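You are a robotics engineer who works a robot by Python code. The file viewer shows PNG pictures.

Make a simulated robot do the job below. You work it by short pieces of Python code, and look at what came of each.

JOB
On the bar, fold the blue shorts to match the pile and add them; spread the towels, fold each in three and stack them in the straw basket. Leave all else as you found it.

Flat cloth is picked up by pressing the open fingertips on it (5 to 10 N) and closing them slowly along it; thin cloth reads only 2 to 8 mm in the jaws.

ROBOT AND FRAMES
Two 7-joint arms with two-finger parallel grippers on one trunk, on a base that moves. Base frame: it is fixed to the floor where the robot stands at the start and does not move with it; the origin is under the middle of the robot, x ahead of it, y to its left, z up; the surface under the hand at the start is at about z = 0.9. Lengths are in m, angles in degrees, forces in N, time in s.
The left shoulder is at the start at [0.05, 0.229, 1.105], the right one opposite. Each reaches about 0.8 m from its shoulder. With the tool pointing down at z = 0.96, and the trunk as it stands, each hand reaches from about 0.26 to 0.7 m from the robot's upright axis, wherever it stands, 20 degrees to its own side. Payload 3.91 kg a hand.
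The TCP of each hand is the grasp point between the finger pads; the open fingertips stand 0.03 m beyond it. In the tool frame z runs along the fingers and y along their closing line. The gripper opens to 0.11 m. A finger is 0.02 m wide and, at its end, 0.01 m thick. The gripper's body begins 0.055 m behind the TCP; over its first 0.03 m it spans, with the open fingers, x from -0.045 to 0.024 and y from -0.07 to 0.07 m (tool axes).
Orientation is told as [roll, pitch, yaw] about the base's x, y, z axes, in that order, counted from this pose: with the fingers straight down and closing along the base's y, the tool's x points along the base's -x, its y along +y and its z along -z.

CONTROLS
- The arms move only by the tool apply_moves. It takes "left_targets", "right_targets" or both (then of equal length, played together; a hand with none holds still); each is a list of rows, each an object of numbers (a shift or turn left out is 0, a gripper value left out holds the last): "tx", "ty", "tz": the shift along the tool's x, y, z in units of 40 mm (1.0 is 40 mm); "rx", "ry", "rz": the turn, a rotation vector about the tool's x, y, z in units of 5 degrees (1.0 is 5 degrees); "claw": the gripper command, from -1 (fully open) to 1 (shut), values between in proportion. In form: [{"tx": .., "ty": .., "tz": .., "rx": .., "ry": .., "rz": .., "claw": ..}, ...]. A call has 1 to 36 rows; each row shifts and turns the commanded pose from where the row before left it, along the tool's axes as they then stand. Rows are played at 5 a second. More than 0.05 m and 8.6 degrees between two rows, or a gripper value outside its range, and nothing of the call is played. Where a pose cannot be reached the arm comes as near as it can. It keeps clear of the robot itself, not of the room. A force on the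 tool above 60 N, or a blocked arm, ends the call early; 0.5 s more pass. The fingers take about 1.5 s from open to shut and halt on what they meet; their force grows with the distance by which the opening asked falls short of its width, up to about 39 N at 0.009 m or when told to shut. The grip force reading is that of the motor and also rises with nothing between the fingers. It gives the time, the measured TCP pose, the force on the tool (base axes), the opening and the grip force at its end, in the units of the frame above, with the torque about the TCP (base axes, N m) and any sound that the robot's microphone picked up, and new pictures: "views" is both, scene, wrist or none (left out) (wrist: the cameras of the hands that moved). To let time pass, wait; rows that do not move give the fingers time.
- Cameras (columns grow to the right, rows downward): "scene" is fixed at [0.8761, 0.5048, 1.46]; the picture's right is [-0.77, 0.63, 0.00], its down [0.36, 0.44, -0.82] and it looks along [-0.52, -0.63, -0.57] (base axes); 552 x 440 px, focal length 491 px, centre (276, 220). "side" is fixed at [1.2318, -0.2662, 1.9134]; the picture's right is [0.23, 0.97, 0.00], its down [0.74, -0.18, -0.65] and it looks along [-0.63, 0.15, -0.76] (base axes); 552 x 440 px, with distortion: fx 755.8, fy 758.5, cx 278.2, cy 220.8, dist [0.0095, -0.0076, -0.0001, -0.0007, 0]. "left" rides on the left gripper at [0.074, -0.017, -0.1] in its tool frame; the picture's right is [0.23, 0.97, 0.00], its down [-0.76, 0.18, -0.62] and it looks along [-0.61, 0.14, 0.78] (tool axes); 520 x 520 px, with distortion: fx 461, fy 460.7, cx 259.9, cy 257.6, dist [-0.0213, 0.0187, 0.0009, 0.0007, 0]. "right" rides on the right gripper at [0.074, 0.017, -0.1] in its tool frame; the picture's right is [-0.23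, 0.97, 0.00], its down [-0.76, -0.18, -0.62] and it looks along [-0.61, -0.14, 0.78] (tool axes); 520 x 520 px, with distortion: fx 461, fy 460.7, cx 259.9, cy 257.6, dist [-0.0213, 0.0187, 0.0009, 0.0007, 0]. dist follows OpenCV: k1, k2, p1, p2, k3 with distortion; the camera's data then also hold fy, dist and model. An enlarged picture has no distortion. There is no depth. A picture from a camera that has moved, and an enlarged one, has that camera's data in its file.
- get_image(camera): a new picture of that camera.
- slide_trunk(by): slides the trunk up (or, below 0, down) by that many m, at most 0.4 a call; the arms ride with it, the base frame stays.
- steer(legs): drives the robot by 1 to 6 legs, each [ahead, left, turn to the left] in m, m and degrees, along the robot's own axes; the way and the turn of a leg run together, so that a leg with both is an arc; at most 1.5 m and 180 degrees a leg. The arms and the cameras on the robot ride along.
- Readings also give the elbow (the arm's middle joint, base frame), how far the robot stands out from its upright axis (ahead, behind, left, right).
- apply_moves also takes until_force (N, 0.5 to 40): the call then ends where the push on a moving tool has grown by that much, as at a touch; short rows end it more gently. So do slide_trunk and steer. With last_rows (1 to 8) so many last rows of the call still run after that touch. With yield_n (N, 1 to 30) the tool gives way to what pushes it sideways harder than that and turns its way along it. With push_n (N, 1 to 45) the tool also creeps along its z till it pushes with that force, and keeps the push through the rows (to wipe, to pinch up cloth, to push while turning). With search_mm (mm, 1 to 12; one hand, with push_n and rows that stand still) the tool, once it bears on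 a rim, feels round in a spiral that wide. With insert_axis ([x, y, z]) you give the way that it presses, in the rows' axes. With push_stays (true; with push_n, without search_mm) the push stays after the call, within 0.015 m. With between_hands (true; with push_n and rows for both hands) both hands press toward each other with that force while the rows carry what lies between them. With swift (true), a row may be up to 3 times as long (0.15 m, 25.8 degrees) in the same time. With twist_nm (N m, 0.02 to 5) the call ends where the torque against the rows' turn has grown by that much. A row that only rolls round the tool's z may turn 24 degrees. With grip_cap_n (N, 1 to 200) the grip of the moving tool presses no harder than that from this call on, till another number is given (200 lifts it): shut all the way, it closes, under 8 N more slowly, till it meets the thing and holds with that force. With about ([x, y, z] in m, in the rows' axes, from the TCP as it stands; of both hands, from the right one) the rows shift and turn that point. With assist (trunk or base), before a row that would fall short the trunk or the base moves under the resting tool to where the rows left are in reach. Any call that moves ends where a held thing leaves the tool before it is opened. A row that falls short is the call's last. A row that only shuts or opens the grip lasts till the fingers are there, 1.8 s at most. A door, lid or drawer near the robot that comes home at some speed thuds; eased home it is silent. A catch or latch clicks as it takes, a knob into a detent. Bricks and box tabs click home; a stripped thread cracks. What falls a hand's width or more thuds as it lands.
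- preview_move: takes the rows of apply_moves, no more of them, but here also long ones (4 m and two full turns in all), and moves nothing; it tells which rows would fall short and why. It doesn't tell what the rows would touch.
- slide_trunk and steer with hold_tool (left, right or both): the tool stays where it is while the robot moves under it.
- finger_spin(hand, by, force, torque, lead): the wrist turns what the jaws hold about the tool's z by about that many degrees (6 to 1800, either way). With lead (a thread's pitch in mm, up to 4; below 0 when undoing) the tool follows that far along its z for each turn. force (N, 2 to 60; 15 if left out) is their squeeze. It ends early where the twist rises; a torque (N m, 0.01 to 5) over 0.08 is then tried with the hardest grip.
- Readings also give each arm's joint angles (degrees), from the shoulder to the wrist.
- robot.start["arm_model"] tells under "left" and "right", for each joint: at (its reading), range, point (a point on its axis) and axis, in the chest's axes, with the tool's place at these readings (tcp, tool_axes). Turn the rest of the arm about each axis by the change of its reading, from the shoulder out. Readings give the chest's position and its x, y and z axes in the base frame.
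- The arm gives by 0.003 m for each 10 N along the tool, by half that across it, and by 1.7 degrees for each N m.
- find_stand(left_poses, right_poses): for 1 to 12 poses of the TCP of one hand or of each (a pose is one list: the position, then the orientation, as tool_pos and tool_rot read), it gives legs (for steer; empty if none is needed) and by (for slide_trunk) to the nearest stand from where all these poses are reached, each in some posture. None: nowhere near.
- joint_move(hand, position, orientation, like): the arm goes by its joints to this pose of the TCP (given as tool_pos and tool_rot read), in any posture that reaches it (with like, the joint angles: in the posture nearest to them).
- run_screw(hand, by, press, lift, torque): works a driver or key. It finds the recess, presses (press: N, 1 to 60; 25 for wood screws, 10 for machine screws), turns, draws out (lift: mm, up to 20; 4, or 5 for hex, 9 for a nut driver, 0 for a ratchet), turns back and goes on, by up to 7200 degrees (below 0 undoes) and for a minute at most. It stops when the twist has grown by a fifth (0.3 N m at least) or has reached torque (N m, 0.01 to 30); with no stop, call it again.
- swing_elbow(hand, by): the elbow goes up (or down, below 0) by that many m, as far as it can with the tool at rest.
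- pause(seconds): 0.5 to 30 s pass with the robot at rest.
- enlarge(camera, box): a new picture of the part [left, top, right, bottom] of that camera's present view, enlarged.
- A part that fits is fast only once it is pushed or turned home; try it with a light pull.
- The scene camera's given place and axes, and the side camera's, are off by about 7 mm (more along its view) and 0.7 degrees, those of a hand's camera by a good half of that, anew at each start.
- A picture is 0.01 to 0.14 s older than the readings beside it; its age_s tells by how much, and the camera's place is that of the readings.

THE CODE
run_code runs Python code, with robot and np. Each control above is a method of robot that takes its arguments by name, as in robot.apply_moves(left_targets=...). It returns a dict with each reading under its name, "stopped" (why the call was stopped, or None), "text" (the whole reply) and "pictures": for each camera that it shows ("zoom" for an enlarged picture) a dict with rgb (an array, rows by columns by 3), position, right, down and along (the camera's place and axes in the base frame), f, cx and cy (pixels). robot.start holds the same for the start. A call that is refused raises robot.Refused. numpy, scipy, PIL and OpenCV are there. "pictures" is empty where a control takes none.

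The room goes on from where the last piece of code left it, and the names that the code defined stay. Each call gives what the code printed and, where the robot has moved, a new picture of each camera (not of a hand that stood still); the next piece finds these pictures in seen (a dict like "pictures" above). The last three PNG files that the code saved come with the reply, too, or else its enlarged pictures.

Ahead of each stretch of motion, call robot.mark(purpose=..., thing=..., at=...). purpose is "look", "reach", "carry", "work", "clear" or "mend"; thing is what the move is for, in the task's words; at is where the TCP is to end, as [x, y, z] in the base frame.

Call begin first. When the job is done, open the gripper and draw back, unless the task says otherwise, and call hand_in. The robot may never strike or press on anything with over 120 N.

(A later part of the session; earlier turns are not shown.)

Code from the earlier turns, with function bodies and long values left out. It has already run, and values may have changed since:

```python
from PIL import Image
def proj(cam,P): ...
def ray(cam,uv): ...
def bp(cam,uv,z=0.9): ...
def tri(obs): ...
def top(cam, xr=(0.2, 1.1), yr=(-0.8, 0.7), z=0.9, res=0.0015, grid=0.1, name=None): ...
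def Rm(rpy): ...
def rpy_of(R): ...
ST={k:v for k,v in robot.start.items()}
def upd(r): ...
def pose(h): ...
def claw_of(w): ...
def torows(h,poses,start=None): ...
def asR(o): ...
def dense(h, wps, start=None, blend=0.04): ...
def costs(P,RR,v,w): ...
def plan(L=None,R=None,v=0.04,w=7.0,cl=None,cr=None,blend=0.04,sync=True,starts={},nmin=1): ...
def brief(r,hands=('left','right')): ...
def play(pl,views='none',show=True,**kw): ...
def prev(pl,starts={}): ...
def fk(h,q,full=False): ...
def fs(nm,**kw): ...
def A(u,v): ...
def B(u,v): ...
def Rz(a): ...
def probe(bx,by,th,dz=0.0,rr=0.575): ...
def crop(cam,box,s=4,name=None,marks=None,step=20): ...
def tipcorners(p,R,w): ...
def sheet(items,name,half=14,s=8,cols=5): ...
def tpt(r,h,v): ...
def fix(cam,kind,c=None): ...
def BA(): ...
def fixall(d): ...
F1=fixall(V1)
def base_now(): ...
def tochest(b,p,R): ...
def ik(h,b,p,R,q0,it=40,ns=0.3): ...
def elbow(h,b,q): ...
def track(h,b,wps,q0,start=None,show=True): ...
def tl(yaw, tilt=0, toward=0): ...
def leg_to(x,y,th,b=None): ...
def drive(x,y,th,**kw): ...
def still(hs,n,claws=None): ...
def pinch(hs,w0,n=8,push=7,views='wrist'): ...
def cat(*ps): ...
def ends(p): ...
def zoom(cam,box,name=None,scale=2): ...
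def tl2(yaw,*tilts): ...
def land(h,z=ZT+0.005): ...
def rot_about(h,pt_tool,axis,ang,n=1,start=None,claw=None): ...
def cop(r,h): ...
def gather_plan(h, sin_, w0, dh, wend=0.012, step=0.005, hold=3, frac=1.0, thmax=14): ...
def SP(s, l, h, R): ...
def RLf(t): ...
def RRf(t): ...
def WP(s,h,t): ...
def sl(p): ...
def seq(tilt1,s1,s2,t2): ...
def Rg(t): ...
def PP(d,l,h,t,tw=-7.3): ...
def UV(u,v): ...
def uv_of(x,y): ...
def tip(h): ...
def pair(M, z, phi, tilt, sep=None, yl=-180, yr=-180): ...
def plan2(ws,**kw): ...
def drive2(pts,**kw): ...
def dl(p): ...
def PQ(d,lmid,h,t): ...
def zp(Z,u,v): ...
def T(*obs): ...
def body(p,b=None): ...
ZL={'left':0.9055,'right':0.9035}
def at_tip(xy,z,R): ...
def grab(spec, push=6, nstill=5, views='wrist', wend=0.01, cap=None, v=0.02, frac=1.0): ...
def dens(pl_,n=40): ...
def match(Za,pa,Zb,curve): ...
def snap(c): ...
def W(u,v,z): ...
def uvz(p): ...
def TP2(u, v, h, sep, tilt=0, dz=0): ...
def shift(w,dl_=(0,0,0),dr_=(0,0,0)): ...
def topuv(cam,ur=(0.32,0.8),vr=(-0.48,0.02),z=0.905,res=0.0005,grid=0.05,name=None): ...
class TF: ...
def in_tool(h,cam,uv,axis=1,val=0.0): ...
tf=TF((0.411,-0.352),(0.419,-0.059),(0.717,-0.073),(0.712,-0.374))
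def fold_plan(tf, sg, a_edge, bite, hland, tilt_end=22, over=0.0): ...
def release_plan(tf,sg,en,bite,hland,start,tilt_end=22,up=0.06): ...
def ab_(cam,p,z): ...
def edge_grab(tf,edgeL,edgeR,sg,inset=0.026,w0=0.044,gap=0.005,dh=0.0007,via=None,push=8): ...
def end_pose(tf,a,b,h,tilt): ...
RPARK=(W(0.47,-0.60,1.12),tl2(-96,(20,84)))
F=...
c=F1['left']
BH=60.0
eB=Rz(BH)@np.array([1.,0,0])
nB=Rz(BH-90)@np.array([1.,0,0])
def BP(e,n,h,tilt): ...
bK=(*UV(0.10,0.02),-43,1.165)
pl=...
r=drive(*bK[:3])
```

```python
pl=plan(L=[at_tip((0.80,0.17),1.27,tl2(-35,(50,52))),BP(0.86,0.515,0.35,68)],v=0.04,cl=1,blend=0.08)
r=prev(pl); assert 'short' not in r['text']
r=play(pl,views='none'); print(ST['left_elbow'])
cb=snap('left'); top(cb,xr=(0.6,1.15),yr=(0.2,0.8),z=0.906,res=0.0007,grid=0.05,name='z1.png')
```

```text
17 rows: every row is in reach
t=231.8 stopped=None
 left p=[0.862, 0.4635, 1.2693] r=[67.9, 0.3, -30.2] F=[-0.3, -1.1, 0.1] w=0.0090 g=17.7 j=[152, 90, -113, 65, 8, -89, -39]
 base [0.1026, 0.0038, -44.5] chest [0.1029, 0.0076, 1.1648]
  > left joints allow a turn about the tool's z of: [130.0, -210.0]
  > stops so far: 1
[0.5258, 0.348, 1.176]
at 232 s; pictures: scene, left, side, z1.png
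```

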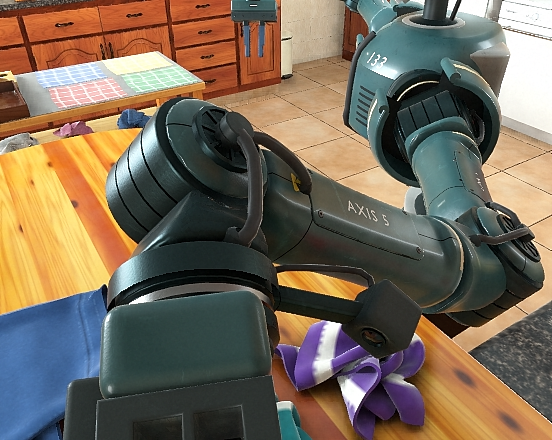

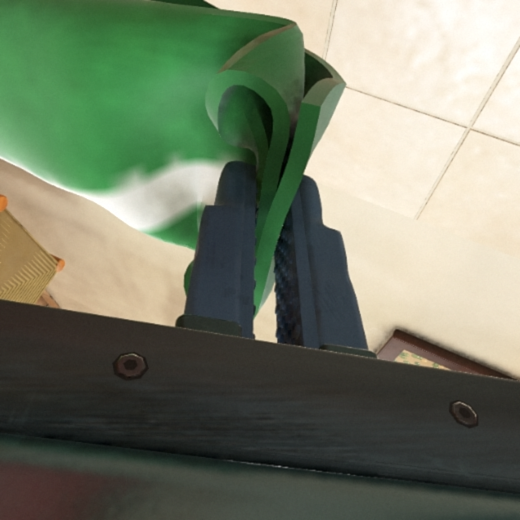

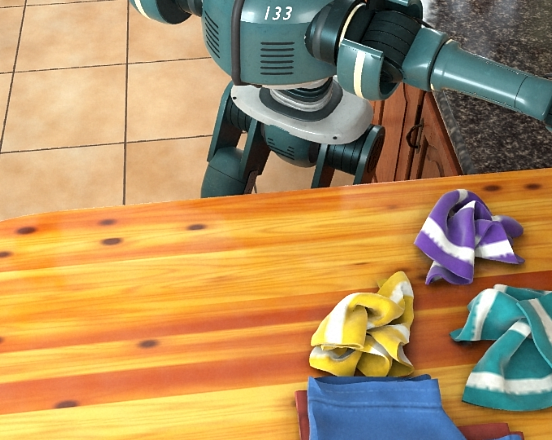

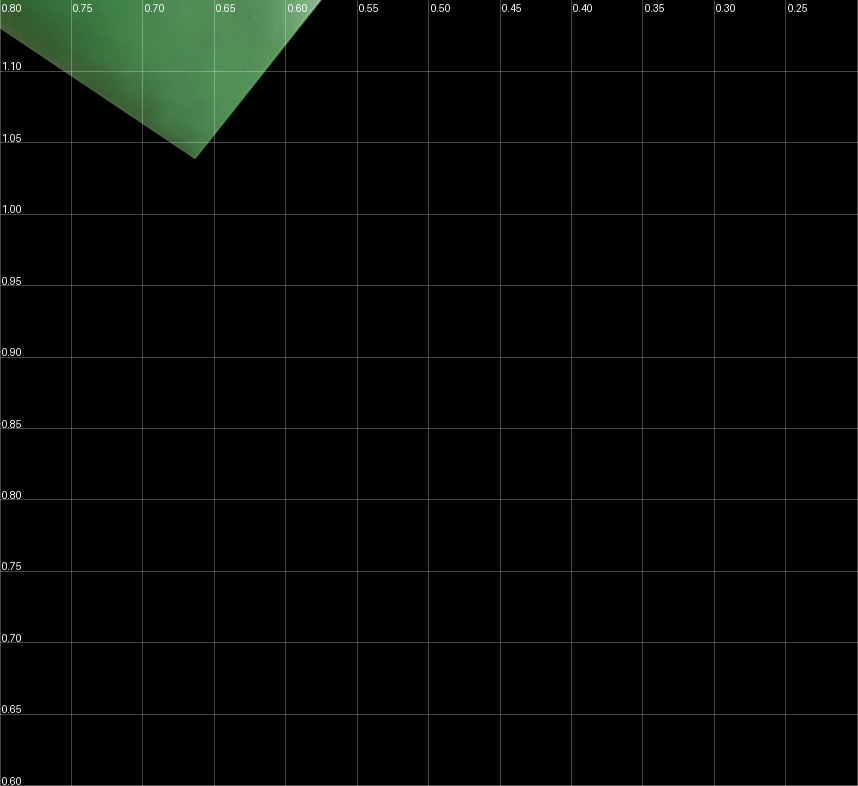

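```python
def lay_ws(h0=0.0,n=0.517,e_end=0.737):
    return [BP(0.95,n,0.325+h0,70),BP(0.965,n,0.285+h0,69),BP(0.955,n,0.245+h0,65),BP(0.91,n,0.19+h0,52),BP(0.83,n,0.10+h0,28),BP(e_end+0.028,n,0.045+h0,12),BP(e_end+0.005,n,0.022+h0,6)]
pl=plan(L=lay_ws(),v=0.022,w=6,cl=1,blend=0.03)
r=prev(pl); assert 'short' not in r['text']
r=play(pl,views='wrist',until_force=6); print(ST['left_elbow'])
```

```text
22 rows: every row is in reach
t=252.8 stopped=None
 left p=[0.8189, 0.381, 0.9605] r=[6.1, -0.3, -29.7] F=[-0.1, -0.1, 0.4] w=0.0086 g=16.7 j=[135, 98, -127, 56, 76, -90, -26]
 base [0.1026, 0.0038, -44.5] chest [0.1029, 0.0076, 1.165]
  > left joints allow a turn about the tool's z of: [140.0, -200.0]
  > stops so far: 1
[0.5079, 0.3649, 1.1379]
at 253 s; pictures: scene, left, side
```

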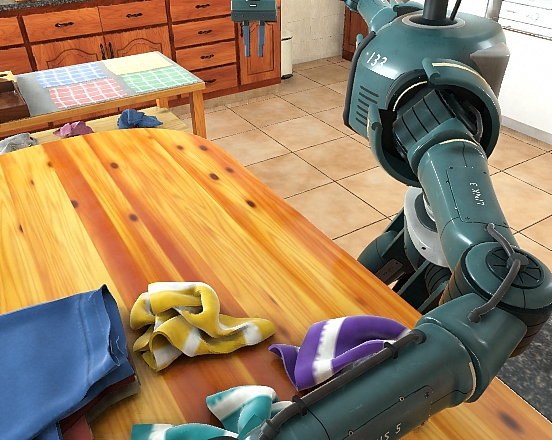

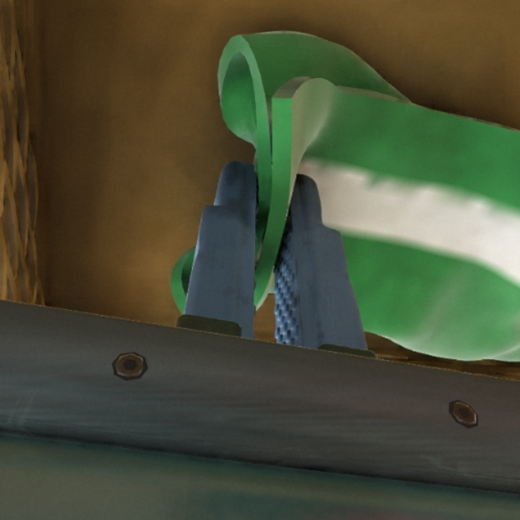

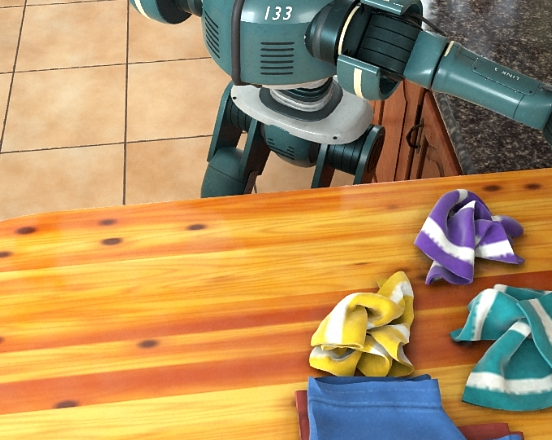

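```python
F=fixall(seen)
def en(p): return np.round([p@eB,p@nB,p[2]],3)
print('wall foot',[en(bp(F['left'],p,0.906)) for p in[(42,30),(43,150),(46,300)]],'right wall foot',en(bp(F['left'],(390,345),0.906)))
print('strip',[en(bp(F['left'],p,0.915)) for p in[(410,101),(519,126),(365,330),(450,358),(519,358)]],'tip',en(tip('left')))
def topen(cam,er=(0.62,1.06),nr=(0.38,0.68),z=0.912,res=0.0005,name=None):
    # view with the basket's axis up; horizontal labels are -n
    c=dict(cam); Q=Rz(-BH)
    for k in('position','right','down','along'): c[k]=Q@cam[k]
    return top(c,xr=er,yr=(-nr[1],-nr[0]),z=z,res=res,grid=0.05,name=name)
topen(F['left'],name='z1.png')
```

```text
wall foot [array([0.669, 0.489, 0.906]), array([0.667, 0.529, 0.906]), array([0.665, 0.604, 0.906])] right wall foot [0.841 0.616 0.906]
strip [array([0.786, 0.485, 0.915]), array([0.83 , 0.485, 0.915]), array([0.815, 0.596, 0.915]), array([0.872, 0.613, 0.915]), array([0.915, 0.609, 0.915])] tip [0.743 0.519 0.931]
at 253 s; pictures: z1.png
```

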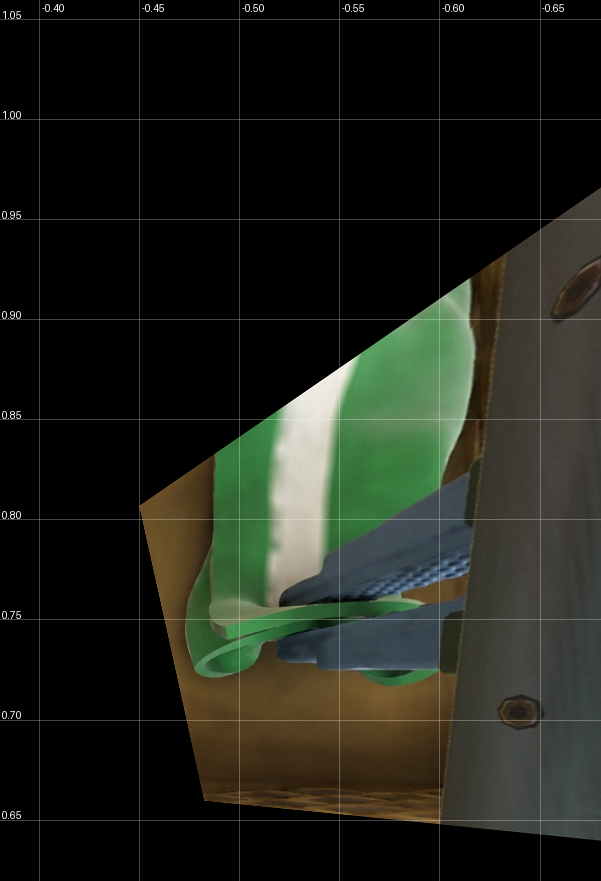

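```python
def basket_release(h0,e=0.729,n=0.517):
    p1=plan(L=[BP(e,n,0.016+h0,4)],v=0.008,cl=1)
    p2=plan(L=[BP(e-0.007,n,0.017+h0,2)],cl=claw_of(0.026),nmin=3,starts=ends(p1))
    p3=plan(L=[BP(e-0.022,n,0.028+h0,0),BP(e-0.024,n,0.08+h0,3),BP(0.74,0.50,0.22,22)],v=0.025,blend=0.012,starts=ends(p2))
    return p1,cat(p2,p3)
p1,p2=basket_release(0.0)
r=prev(cat(p1,p2)); assert 'short' not in r['text']
r=play(p1,show=False); robot.mark(purpose='clear',thing='green towel',at=list(np.round(p2['left'][-1][0],3)))
r=play(p2,views='wrist'); topen(fix(r['pictures']['left'],'left'),name='z1.png')
```

```text
15 rows: every row is in reach
t=257.3 stopped=None
 left p=[0.7974, 0.3822, 1.1555] r=[21.7, 0.0, -29.7] F=[-0.5, -0.6, 0.3] w=0.0259 g=0.1 j=[114, 94, -77, 69, 50, -116, -28]
 base [0.1026, 0.0038, -44.5] chest [0.1028, 0.0076, 1.1671]
  > left joints allow a turn about the tool's z of: [140.0, -200.0]
  > stops so far: 1
at 257 s; pictures: scene, left, side, z1.png
```

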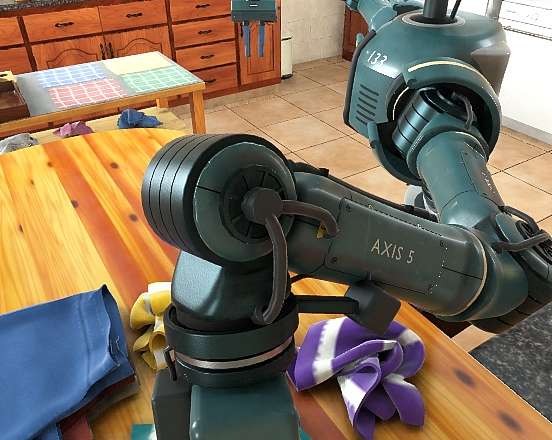

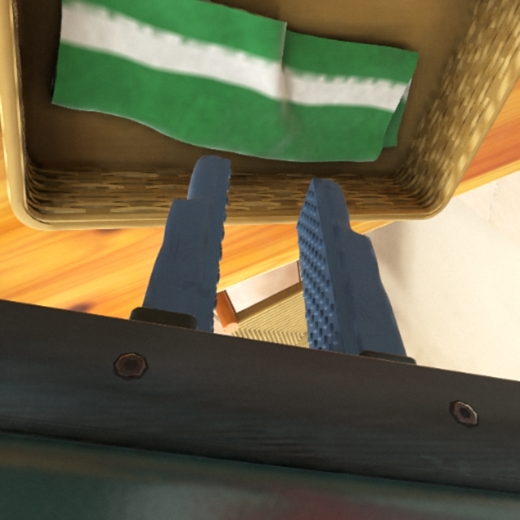

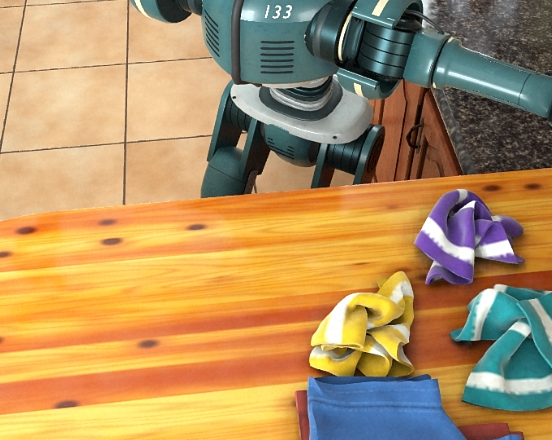

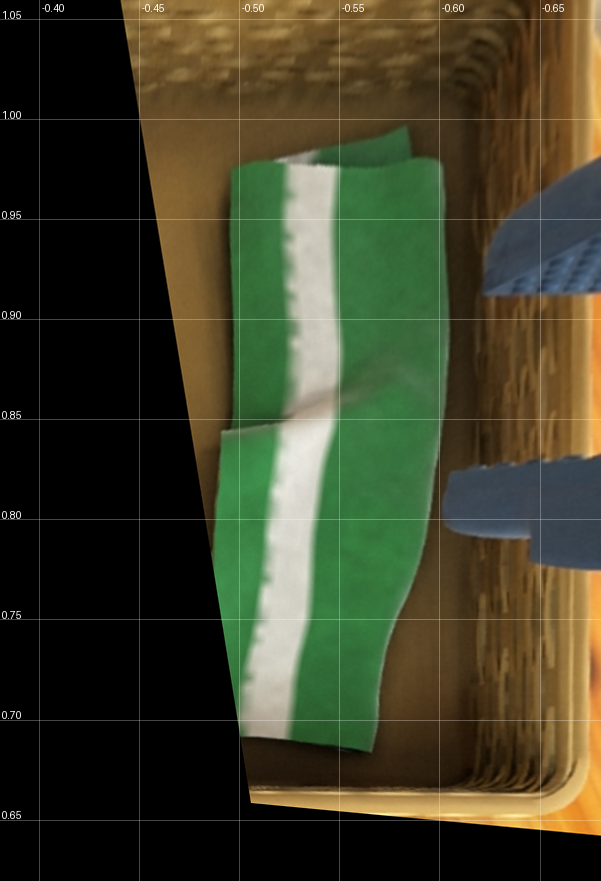

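```python
Z=zoom('left',(30,0,450,230),'z1.png'); print(Z['rgb'].shape)
print(ST['left_elbow'])
```

```text
(520, 520, 3)
[0.5121, 0.3619, 1.1698]
at 257 s; pictures: z1.png
```

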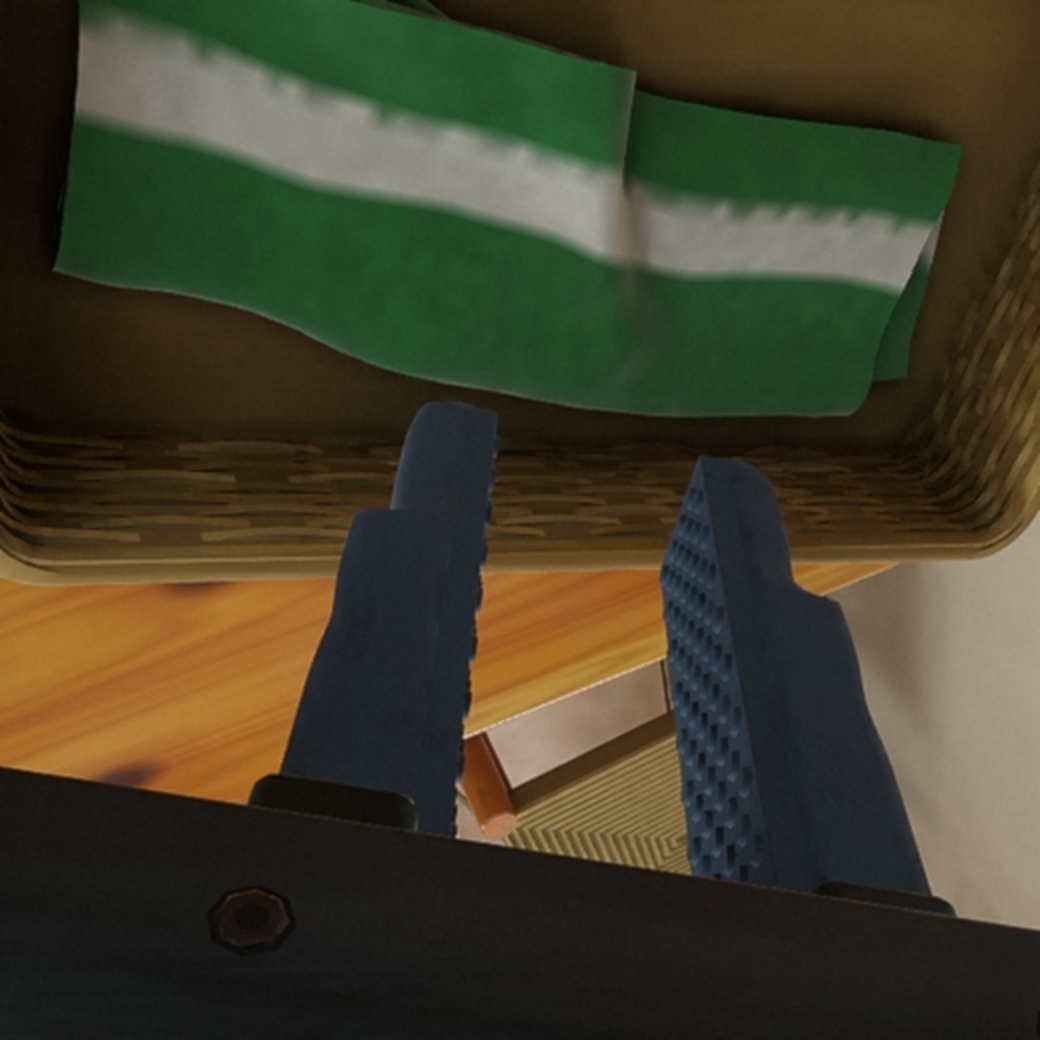

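```python
robot.mark(purpose='mend',thing='green towel',at=list(np.round(BP(0.725,0.485,0.004,0)[0],3)))
pl=plan(L=[BP(0.725,0.447,0.09,0)],v=0.035,cl=claw_of(0.026))
r=prev(pl); assert 'short' not in r['text']
r=play(pl,views='wrist'); F=fixall(r['pictures']); topen(F['left'],name='z1.png')
crop(F['left'],(0,0,520,400),s=2,marks=proj(F['left'],land('left',0.91))[0],name='z2.png',step=50)
```

```text
5 rows: every row is in reach
t=258.7 stopped=None
 left p=[0.7492, 0.4045, 1.0274] r=[-0.2, -0.1, -29.9] F=[-0.2, -0.2, 0.0] w=0.0259 g=0.0 j=[110, 108, -90, 68, 77, -106, -27]
 base [0.1026, 0.0038, -44.5] chest [0.1028, 0.0077, 1.1671]
  > left joints allow a turn about the tool's z of: [140.0, -200.0]
  > stops so far: 1
at 259 s; pictures: scene, left, side, z1.png, z2.png
```

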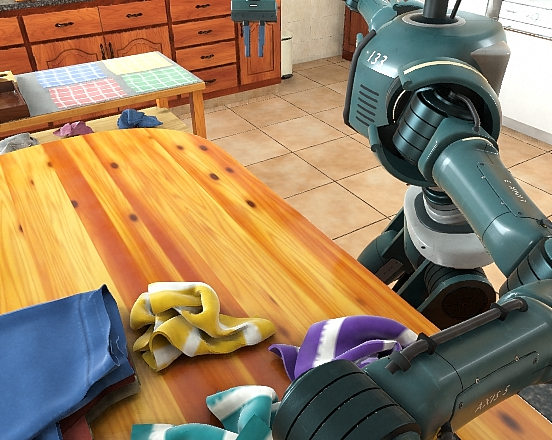

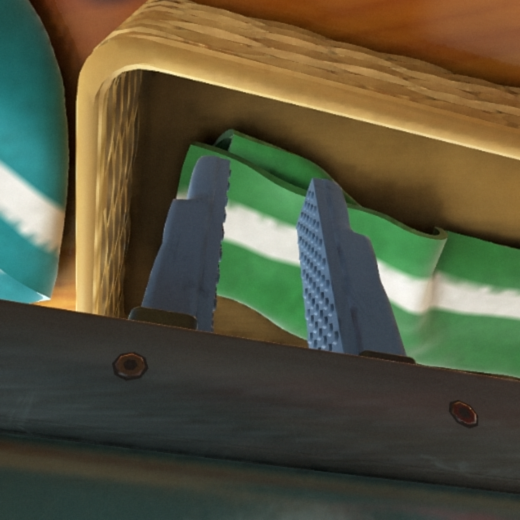

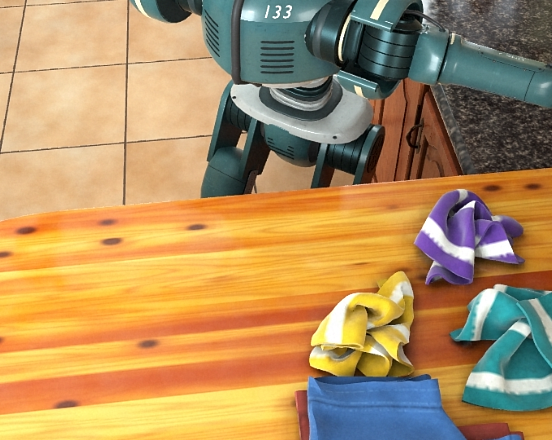

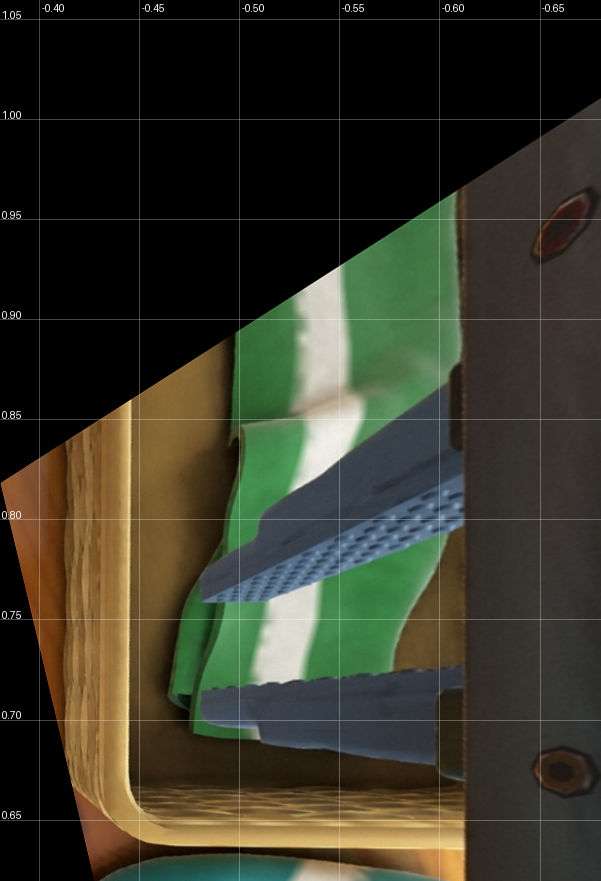

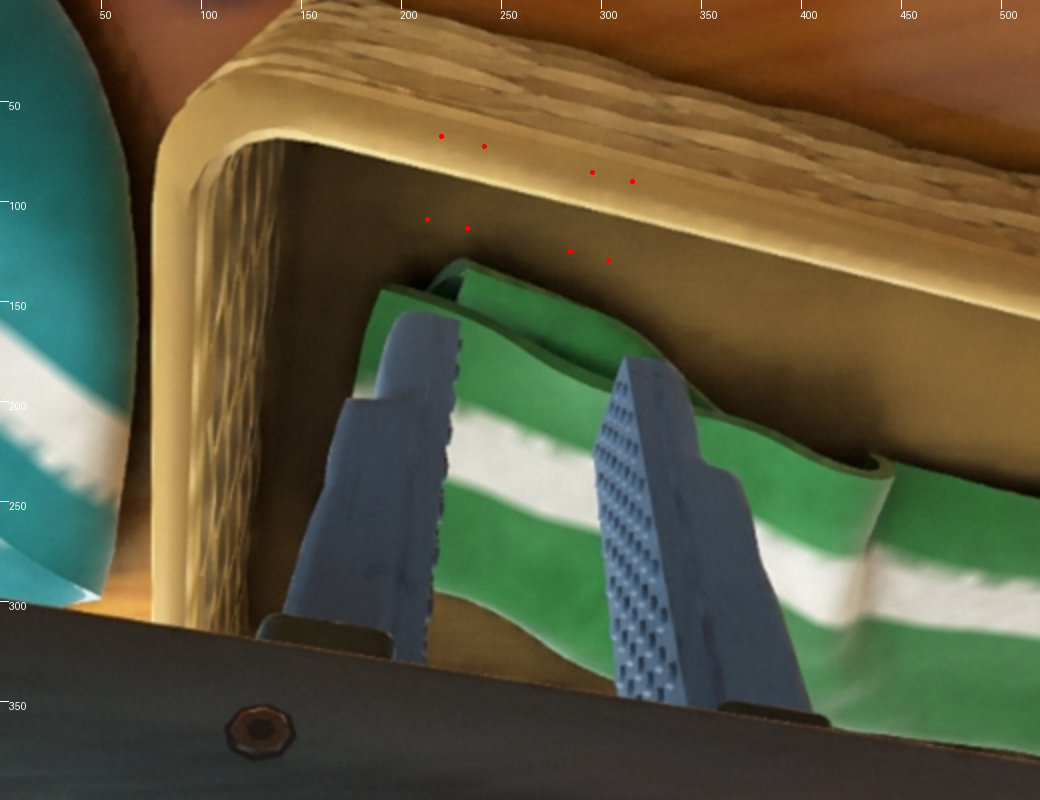

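```python
pl=plan(L=[BP(0.735,0.448,0.025,0)],v=0.025); r=play(pl,show=False)
pl=plan(L=[BP(0.735,0.448,0.003,0)],v=0.01); r=play(pl,until_force=3)
z_=tip('left')[2]-0.908+(0.002 if r['stopped'] else 0)
pl=plan(L=[BP(0.733,0.487,z_,0),BP(0.733,0.478,0.03,0),BP(0.74,0.46,0.20,18)],v=0.014,blend=0.004)
pl['left']=pl['left'][:6]; p2=plan(L=[BP(0.74,0.46,0.20,18)],v=0.035,starts=ends(pl)); 
r=play(cat(pl,p2),views='wrist'); topen(fix(r['pictures']['left'],'left'),name='z1.png')
```

```text
t=261.3 stopped=None
 left p=[0.7555, 0.4121, 0.9409] r=[0.1, 0.1, -30.1] F=[-0.3, -0.2, 0.1] w=0.0259 g=0.0 j=[111, 109, -107, 66, 82, -90, -28]
 base [0.1026, 0.0038, -44.5] chest [0.1028, 0.0076, 1.167]
  > left joints allow a turn about the tool's z of: [140.0, -200.0]
  > stops so far: 1
t=264.2 stopped=None
 left p=[0.7634, 0.4035, 1.137] r=[17.8, 0.0, -30.0] F=[-0.4, -0.5, 0.1] w=0.0259 g=0.1 j=[105, 102, -70, 75, 58, -115, -27]
 base [0.1026, 0.0038, -44.5] chest [0.1028, 0.0076, 1.1671]
  > left joints allow a turn about the tool's z of: [150.0, -190.0]
  > stops so far: 1
at 264 s; pictures: scene, left, side, z1.png
```

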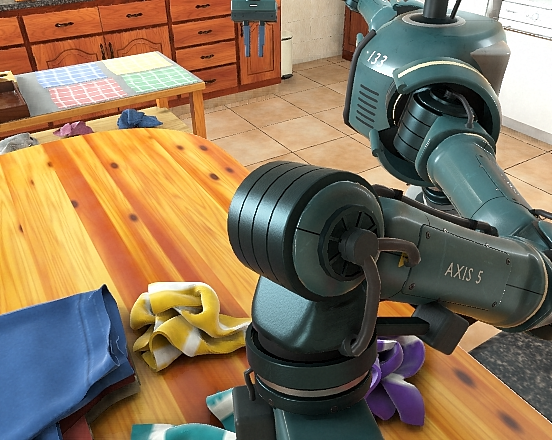

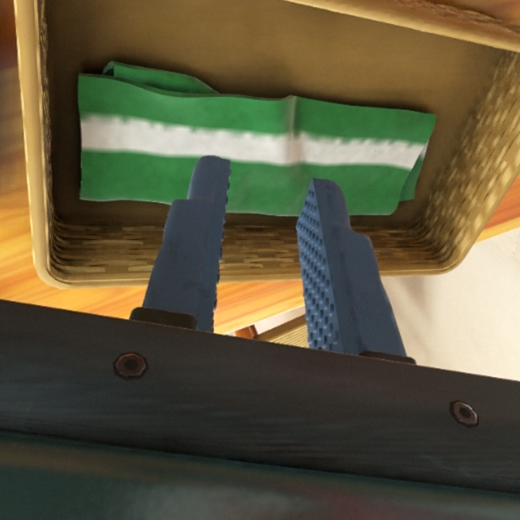

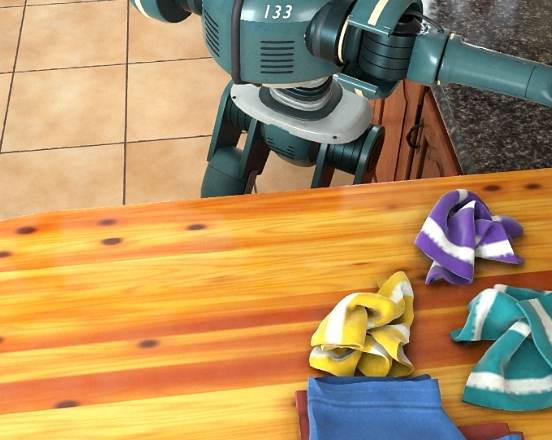

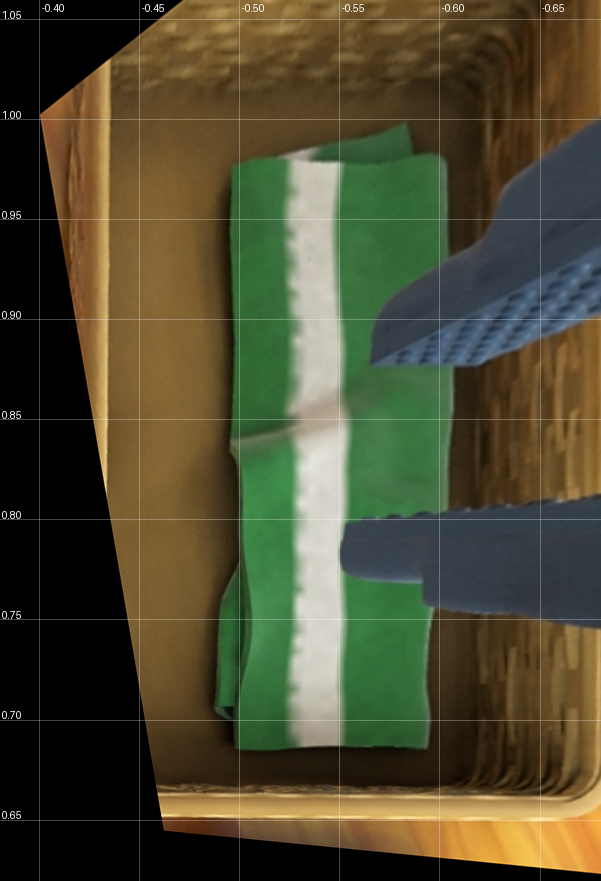

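```python
Zd=zoom('side',(430,270,552,425),'z1.png')
A_=bp(fix(seen['side'],'side'),(463,402),0.906); print(A_)
robot.mark(purpose='reach',thing='teal towel',at=[0.778,0.135,0.94])
pl=plan(L=[([0.775,0.25,1.10],tl(20)),([0.778,0.135,1.02],tl(70))],cl=claw_of(0.044),w=8)
r=prev(pl); assert 'short' not in r['text']
r=play(pl,views='wrist'); F=fixall(r['pictures'])
crop(F['left'],(0,0,520,400),s=2,marks=proj(F['left'],land('left',0.907))[0],name='z2.png',step=50)
```

```text
[0.79386893 0.10891442 0.906     ]
14 rows: every row is in reach
t=267.3 stopped=None
 left p=[0.7779, 0.1346, 1.0191] r=[0.1, -0.2, 70.0] F=[-0.4, -0.3, 0.2] w=0.0438 g=0.0 j=[75, 84, -66, 84, 87, -99, 113]
 base [0.1026, 0.0038, -44.5] chest [0.1027, 0.0076, 1.1674]
  > left joints allow a turn about the tool's z of: [280.0, -50.0]
  > stops so far: 1
at 267 s; pictures: scene, left, side, z1.png, z2.png
```

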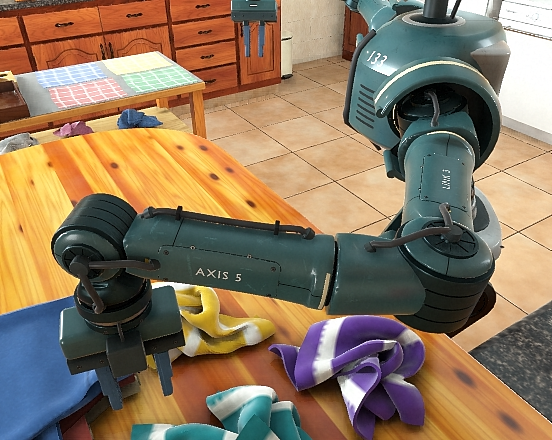

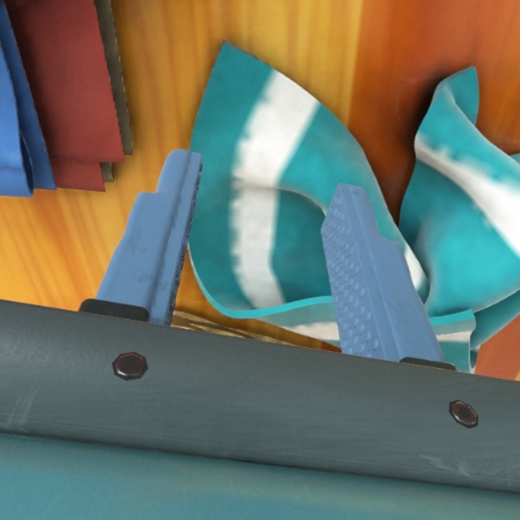

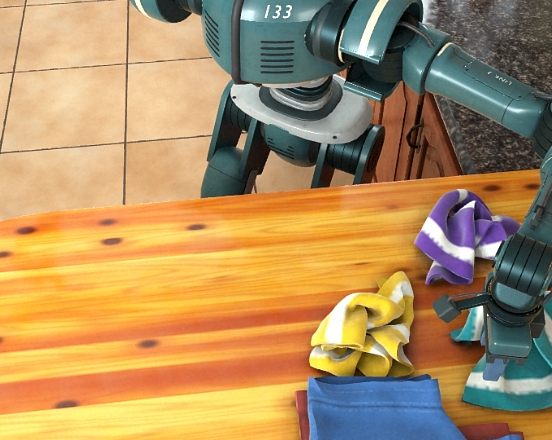

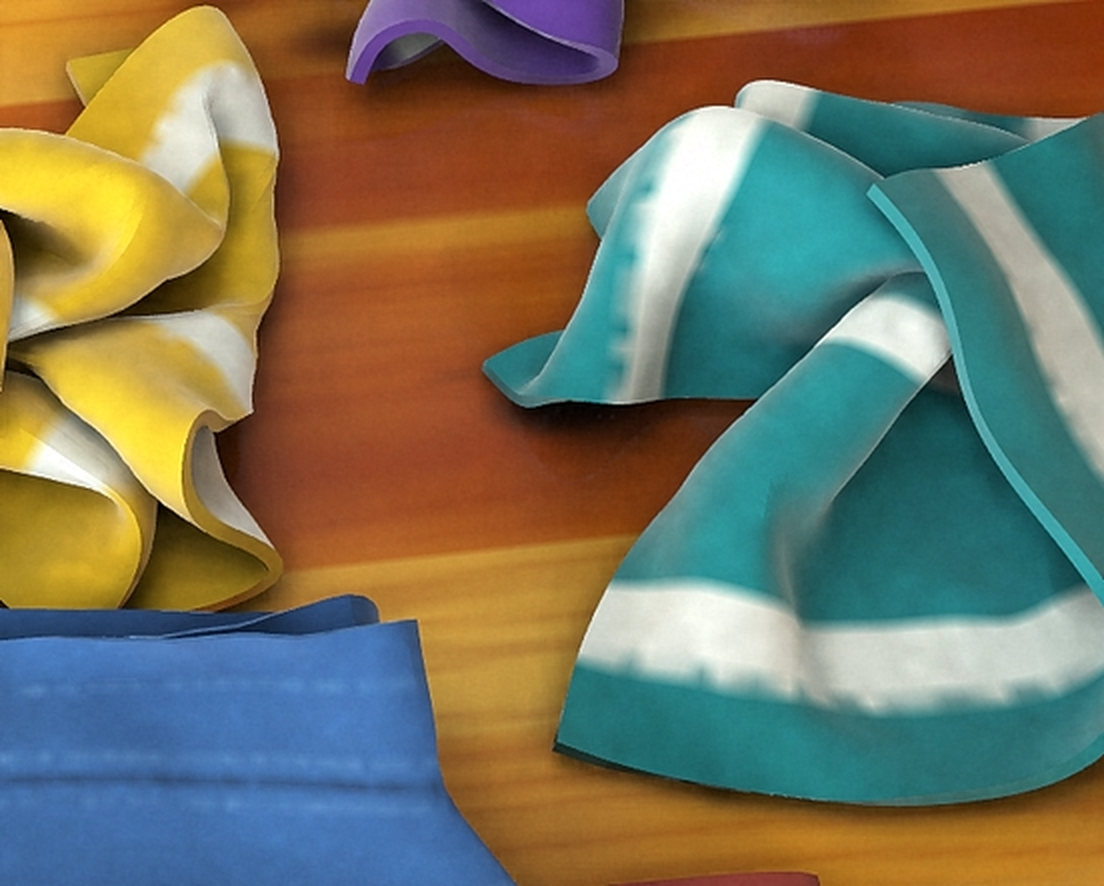

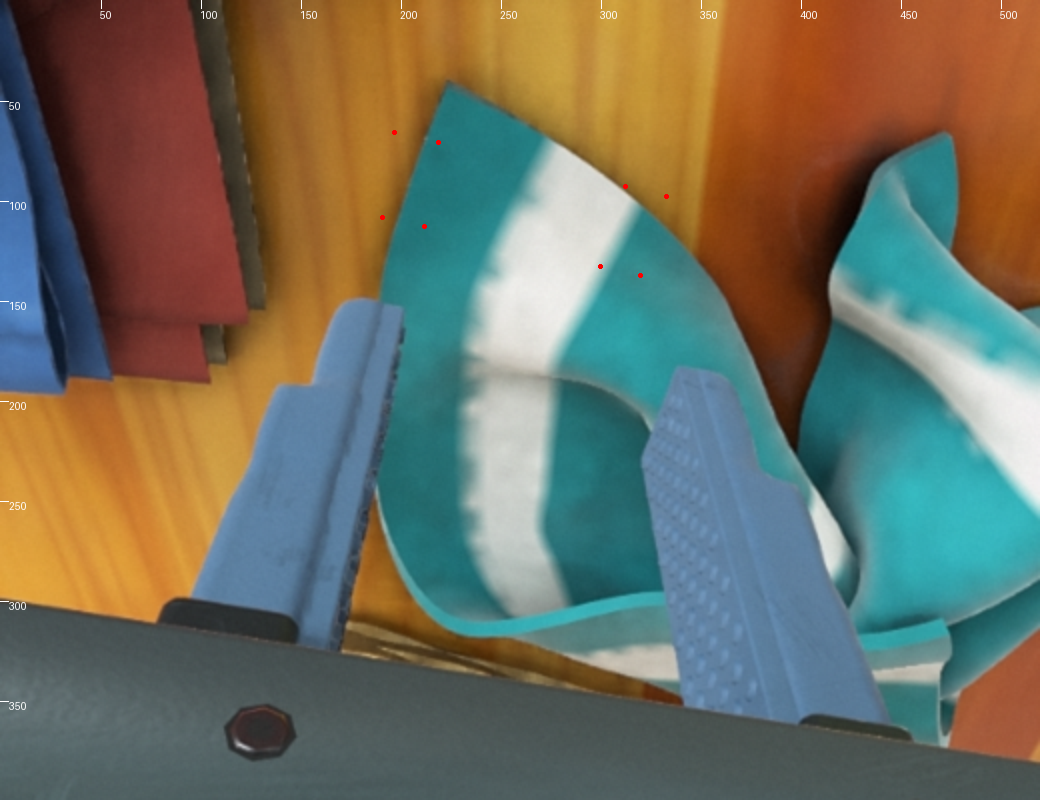

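```python
import inspect
print(pose('left'), tip('left'), base_now())
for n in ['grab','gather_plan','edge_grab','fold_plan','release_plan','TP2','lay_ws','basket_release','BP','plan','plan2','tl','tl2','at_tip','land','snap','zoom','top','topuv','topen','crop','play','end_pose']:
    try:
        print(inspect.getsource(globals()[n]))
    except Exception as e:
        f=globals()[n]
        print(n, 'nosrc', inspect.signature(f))
```

```text
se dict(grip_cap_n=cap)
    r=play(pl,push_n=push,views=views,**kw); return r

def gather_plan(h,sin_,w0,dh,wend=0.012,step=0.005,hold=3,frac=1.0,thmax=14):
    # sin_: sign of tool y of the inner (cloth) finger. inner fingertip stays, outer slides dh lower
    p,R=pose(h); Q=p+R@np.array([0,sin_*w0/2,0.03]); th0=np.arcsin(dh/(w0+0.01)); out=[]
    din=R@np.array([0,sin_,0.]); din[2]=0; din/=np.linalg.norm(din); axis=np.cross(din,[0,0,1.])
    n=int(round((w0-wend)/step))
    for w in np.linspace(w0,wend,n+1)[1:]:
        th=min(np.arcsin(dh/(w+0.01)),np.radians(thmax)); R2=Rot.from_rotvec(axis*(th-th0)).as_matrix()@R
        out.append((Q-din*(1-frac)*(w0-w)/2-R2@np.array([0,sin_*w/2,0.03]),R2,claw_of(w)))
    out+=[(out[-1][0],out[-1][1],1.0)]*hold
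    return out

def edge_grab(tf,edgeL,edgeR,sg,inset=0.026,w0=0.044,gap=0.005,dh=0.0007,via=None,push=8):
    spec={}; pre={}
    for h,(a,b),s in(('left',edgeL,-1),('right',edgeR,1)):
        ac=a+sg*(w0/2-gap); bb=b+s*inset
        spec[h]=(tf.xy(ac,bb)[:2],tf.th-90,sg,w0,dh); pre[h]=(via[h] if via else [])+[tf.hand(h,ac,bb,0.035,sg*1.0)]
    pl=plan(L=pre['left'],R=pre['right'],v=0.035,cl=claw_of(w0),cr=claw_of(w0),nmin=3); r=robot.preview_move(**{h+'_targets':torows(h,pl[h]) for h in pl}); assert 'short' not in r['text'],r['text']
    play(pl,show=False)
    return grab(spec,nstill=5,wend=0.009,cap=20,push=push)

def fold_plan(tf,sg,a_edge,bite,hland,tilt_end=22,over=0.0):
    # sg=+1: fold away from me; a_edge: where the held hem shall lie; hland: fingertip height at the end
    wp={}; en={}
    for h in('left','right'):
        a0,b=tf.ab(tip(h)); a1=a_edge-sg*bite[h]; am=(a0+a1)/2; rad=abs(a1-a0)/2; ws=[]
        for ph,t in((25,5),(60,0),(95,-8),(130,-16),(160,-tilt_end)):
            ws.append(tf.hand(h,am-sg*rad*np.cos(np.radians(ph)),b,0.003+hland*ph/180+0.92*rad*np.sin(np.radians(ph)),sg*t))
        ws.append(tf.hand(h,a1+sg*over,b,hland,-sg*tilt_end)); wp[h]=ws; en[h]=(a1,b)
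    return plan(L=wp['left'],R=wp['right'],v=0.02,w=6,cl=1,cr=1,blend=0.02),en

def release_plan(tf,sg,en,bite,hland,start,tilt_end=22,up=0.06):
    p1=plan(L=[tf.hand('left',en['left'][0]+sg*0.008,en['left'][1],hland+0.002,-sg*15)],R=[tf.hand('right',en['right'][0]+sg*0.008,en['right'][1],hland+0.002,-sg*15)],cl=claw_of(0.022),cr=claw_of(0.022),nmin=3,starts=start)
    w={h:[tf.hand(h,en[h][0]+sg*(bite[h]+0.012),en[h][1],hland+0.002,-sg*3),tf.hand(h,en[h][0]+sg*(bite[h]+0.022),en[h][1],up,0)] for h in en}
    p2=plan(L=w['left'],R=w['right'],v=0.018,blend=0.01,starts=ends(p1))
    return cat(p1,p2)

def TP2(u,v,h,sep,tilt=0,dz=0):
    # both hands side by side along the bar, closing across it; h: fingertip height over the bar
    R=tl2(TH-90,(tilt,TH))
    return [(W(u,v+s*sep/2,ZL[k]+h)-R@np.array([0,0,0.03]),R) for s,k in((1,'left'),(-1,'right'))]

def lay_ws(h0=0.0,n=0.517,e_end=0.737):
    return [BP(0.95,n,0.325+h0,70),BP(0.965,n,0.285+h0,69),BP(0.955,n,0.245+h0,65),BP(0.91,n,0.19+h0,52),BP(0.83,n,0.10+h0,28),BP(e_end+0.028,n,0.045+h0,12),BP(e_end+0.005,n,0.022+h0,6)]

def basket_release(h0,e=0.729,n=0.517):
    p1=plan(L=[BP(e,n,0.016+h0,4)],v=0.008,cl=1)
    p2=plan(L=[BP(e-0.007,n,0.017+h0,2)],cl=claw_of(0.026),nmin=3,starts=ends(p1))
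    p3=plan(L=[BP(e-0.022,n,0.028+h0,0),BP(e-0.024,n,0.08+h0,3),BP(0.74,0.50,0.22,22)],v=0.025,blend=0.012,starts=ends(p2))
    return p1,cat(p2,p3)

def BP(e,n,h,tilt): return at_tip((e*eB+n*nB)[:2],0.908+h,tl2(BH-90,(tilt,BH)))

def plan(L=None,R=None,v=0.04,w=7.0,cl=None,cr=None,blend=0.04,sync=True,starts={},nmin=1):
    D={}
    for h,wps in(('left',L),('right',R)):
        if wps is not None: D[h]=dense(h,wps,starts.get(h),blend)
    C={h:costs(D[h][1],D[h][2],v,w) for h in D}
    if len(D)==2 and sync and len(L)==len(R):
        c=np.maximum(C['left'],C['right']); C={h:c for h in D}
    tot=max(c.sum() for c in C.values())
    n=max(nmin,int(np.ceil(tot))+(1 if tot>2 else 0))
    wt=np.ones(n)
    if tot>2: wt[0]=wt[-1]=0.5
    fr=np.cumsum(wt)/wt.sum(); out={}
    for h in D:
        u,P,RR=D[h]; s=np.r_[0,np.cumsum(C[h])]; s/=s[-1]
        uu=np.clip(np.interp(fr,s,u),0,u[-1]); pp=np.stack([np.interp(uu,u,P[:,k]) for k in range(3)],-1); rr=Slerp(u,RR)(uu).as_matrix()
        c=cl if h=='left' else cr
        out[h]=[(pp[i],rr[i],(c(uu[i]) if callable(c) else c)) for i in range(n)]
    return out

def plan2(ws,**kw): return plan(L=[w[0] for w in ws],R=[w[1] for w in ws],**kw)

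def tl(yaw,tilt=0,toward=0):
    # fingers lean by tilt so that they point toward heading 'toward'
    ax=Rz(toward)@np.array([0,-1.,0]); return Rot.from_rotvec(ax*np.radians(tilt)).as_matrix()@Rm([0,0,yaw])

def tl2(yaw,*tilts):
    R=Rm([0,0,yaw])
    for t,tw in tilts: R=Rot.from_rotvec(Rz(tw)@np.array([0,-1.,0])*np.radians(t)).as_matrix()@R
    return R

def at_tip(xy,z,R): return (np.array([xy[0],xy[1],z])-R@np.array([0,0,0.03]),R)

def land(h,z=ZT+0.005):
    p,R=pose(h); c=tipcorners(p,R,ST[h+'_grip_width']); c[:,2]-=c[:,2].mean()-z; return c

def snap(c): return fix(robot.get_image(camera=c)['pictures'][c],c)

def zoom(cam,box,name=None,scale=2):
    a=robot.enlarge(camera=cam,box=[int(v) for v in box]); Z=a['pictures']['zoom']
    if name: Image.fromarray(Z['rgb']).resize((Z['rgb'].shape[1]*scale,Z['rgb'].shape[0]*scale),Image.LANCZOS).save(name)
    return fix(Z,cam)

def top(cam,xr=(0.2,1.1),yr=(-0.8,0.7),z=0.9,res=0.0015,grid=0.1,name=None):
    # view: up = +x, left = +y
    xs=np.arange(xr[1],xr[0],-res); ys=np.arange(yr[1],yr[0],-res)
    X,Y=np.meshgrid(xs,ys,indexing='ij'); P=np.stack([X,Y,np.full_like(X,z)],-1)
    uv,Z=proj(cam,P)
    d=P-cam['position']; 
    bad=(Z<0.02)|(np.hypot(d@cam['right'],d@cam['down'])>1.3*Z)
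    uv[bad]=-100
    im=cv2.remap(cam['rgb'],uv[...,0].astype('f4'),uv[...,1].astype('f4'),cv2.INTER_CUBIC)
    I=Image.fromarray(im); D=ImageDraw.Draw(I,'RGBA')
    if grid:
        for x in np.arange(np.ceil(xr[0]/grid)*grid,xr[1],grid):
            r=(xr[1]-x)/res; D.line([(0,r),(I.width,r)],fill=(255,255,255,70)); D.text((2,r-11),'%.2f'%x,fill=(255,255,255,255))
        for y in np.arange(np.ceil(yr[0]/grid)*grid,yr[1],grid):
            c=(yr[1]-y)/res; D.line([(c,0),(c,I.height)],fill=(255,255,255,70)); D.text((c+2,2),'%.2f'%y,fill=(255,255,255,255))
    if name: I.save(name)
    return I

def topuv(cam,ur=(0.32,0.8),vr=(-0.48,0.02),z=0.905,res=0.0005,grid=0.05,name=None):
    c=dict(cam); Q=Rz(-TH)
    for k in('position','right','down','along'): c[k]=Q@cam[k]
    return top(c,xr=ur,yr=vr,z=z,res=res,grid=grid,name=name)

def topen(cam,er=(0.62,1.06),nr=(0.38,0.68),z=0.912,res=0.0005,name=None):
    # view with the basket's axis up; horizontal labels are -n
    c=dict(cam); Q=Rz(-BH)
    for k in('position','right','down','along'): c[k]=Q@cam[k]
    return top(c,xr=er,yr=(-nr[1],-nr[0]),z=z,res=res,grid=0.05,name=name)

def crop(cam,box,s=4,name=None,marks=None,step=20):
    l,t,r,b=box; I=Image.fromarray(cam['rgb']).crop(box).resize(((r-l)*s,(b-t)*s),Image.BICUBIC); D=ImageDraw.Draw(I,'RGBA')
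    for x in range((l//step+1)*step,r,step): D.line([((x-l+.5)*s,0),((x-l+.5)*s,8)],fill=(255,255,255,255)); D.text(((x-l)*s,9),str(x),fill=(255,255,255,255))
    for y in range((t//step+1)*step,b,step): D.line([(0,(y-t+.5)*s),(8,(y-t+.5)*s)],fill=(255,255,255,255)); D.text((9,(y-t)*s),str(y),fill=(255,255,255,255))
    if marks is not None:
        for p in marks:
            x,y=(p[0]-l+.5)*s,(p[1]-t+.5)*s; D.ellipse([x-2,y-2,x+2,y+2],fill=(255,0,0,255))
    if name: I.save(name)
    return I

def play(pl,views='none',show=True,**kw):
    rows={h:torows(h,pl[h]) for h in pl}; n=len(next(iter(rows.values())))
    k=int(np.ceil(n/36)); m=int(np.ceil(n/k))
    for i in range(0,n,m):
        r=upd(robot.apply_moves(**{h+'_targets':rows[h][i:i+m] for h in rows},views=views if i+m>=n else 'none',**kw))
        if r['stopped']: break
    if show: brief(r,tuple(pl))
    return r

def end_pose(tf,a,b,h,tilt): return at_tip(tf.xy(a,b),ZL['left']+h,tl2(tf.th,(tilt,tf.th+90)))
at 267 s; pictures: none, as the robot has not moved
```

```python
print(pose('left'), tip('left'), base_now())
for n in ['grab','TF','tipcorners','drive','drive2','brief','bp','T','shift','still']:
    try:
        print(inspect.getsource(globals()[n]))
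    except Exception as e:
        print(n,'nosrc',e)
S=snap('scene'); D=snap('side'); Lc=snap('left')
Image.fromarray(S['rgb']).resize((1104,880),Image.LANCZOS).save('s.png')
Image.fromarray(D['rgb']).resize((1104,880),Image.LANCZOS).save('d.png')
crop(Lc,(0,0,520,520),2,'l.png',marks=proj(Lc,land('left',0.906))[0])
```

```text
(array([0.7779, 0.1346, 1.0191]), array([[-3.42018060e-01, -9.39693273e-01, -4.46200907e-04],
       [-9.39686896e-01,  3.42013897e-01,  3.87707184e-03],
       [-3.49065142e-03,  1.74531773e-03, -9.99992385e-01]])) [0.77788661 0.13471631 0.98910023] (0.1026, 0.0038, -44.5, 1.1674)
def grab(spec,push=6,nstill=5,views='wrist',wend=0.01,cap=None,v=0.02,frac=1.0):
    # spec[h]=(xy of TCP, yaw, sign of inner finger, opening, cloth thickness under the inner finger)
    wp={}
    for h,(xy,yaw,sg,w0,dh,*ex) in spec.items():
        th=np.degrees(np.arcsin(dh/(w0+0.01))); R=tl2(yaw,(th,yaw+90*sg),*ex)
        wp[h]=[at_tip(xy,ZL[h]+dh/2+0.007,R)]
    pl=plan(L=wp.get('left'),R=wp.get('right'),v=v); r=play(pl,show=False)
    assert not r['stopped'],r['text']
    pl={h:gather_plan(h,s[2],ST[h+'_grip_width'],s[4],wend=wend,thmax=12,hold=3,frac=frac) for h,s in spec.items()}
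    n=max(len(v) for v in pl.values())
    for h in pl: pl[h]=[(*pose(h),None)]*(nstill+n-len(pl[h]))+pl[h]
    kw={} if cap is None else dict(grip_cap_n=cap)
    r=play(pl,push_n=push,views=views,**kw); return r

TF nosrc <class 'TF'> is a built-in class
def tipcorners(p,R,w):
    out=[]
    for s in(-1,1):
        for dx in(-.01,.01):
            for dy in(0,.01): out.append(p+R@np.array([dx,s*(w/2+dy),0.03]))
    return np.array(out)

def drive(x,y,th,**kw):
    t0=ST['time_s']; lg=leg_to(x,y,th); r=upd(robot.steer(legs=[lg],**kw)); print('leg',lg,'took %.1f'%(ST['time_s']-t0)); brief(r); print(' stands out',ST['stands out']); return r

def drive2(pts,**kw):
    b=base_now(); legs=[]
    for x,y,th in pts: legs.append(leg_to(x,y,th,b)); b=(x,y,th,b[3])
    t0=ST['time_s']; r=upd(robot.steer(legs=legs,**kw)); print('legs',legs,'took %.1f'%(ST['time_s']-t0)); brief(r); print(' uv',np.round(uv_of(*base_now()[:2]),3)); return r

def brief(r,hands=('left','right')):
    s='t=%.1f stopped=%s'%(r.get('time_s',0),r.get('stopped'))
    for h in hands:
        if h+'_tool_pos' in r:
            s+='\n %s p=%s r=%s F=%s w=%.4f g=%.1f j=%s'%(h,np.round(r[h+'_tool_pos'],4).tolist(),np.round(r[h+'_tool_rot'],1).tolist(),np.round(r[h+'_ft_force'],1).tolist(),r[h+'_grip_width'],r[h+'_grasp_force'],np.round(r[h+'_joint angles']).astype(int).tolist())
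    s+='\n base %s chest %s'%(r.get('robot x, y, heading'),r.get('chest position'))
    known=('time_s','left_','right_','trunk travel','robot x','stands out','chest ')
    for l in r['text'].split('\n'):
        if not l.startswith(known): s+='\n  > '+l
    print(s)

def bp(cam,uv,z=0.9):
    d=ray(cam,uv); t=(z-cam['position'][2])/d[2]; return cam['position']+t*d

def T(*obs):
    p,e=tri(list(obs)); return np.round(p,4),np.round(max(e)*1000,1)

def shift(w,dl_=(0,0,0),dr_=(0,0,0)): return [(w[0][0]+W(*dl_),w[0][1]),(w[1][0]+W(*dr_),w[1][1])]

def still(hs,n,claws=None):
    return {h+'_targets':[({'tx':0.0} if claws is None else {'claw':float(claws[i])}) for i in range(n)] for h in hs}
at 267 s; pictures: s.png, d.png, l.png
```

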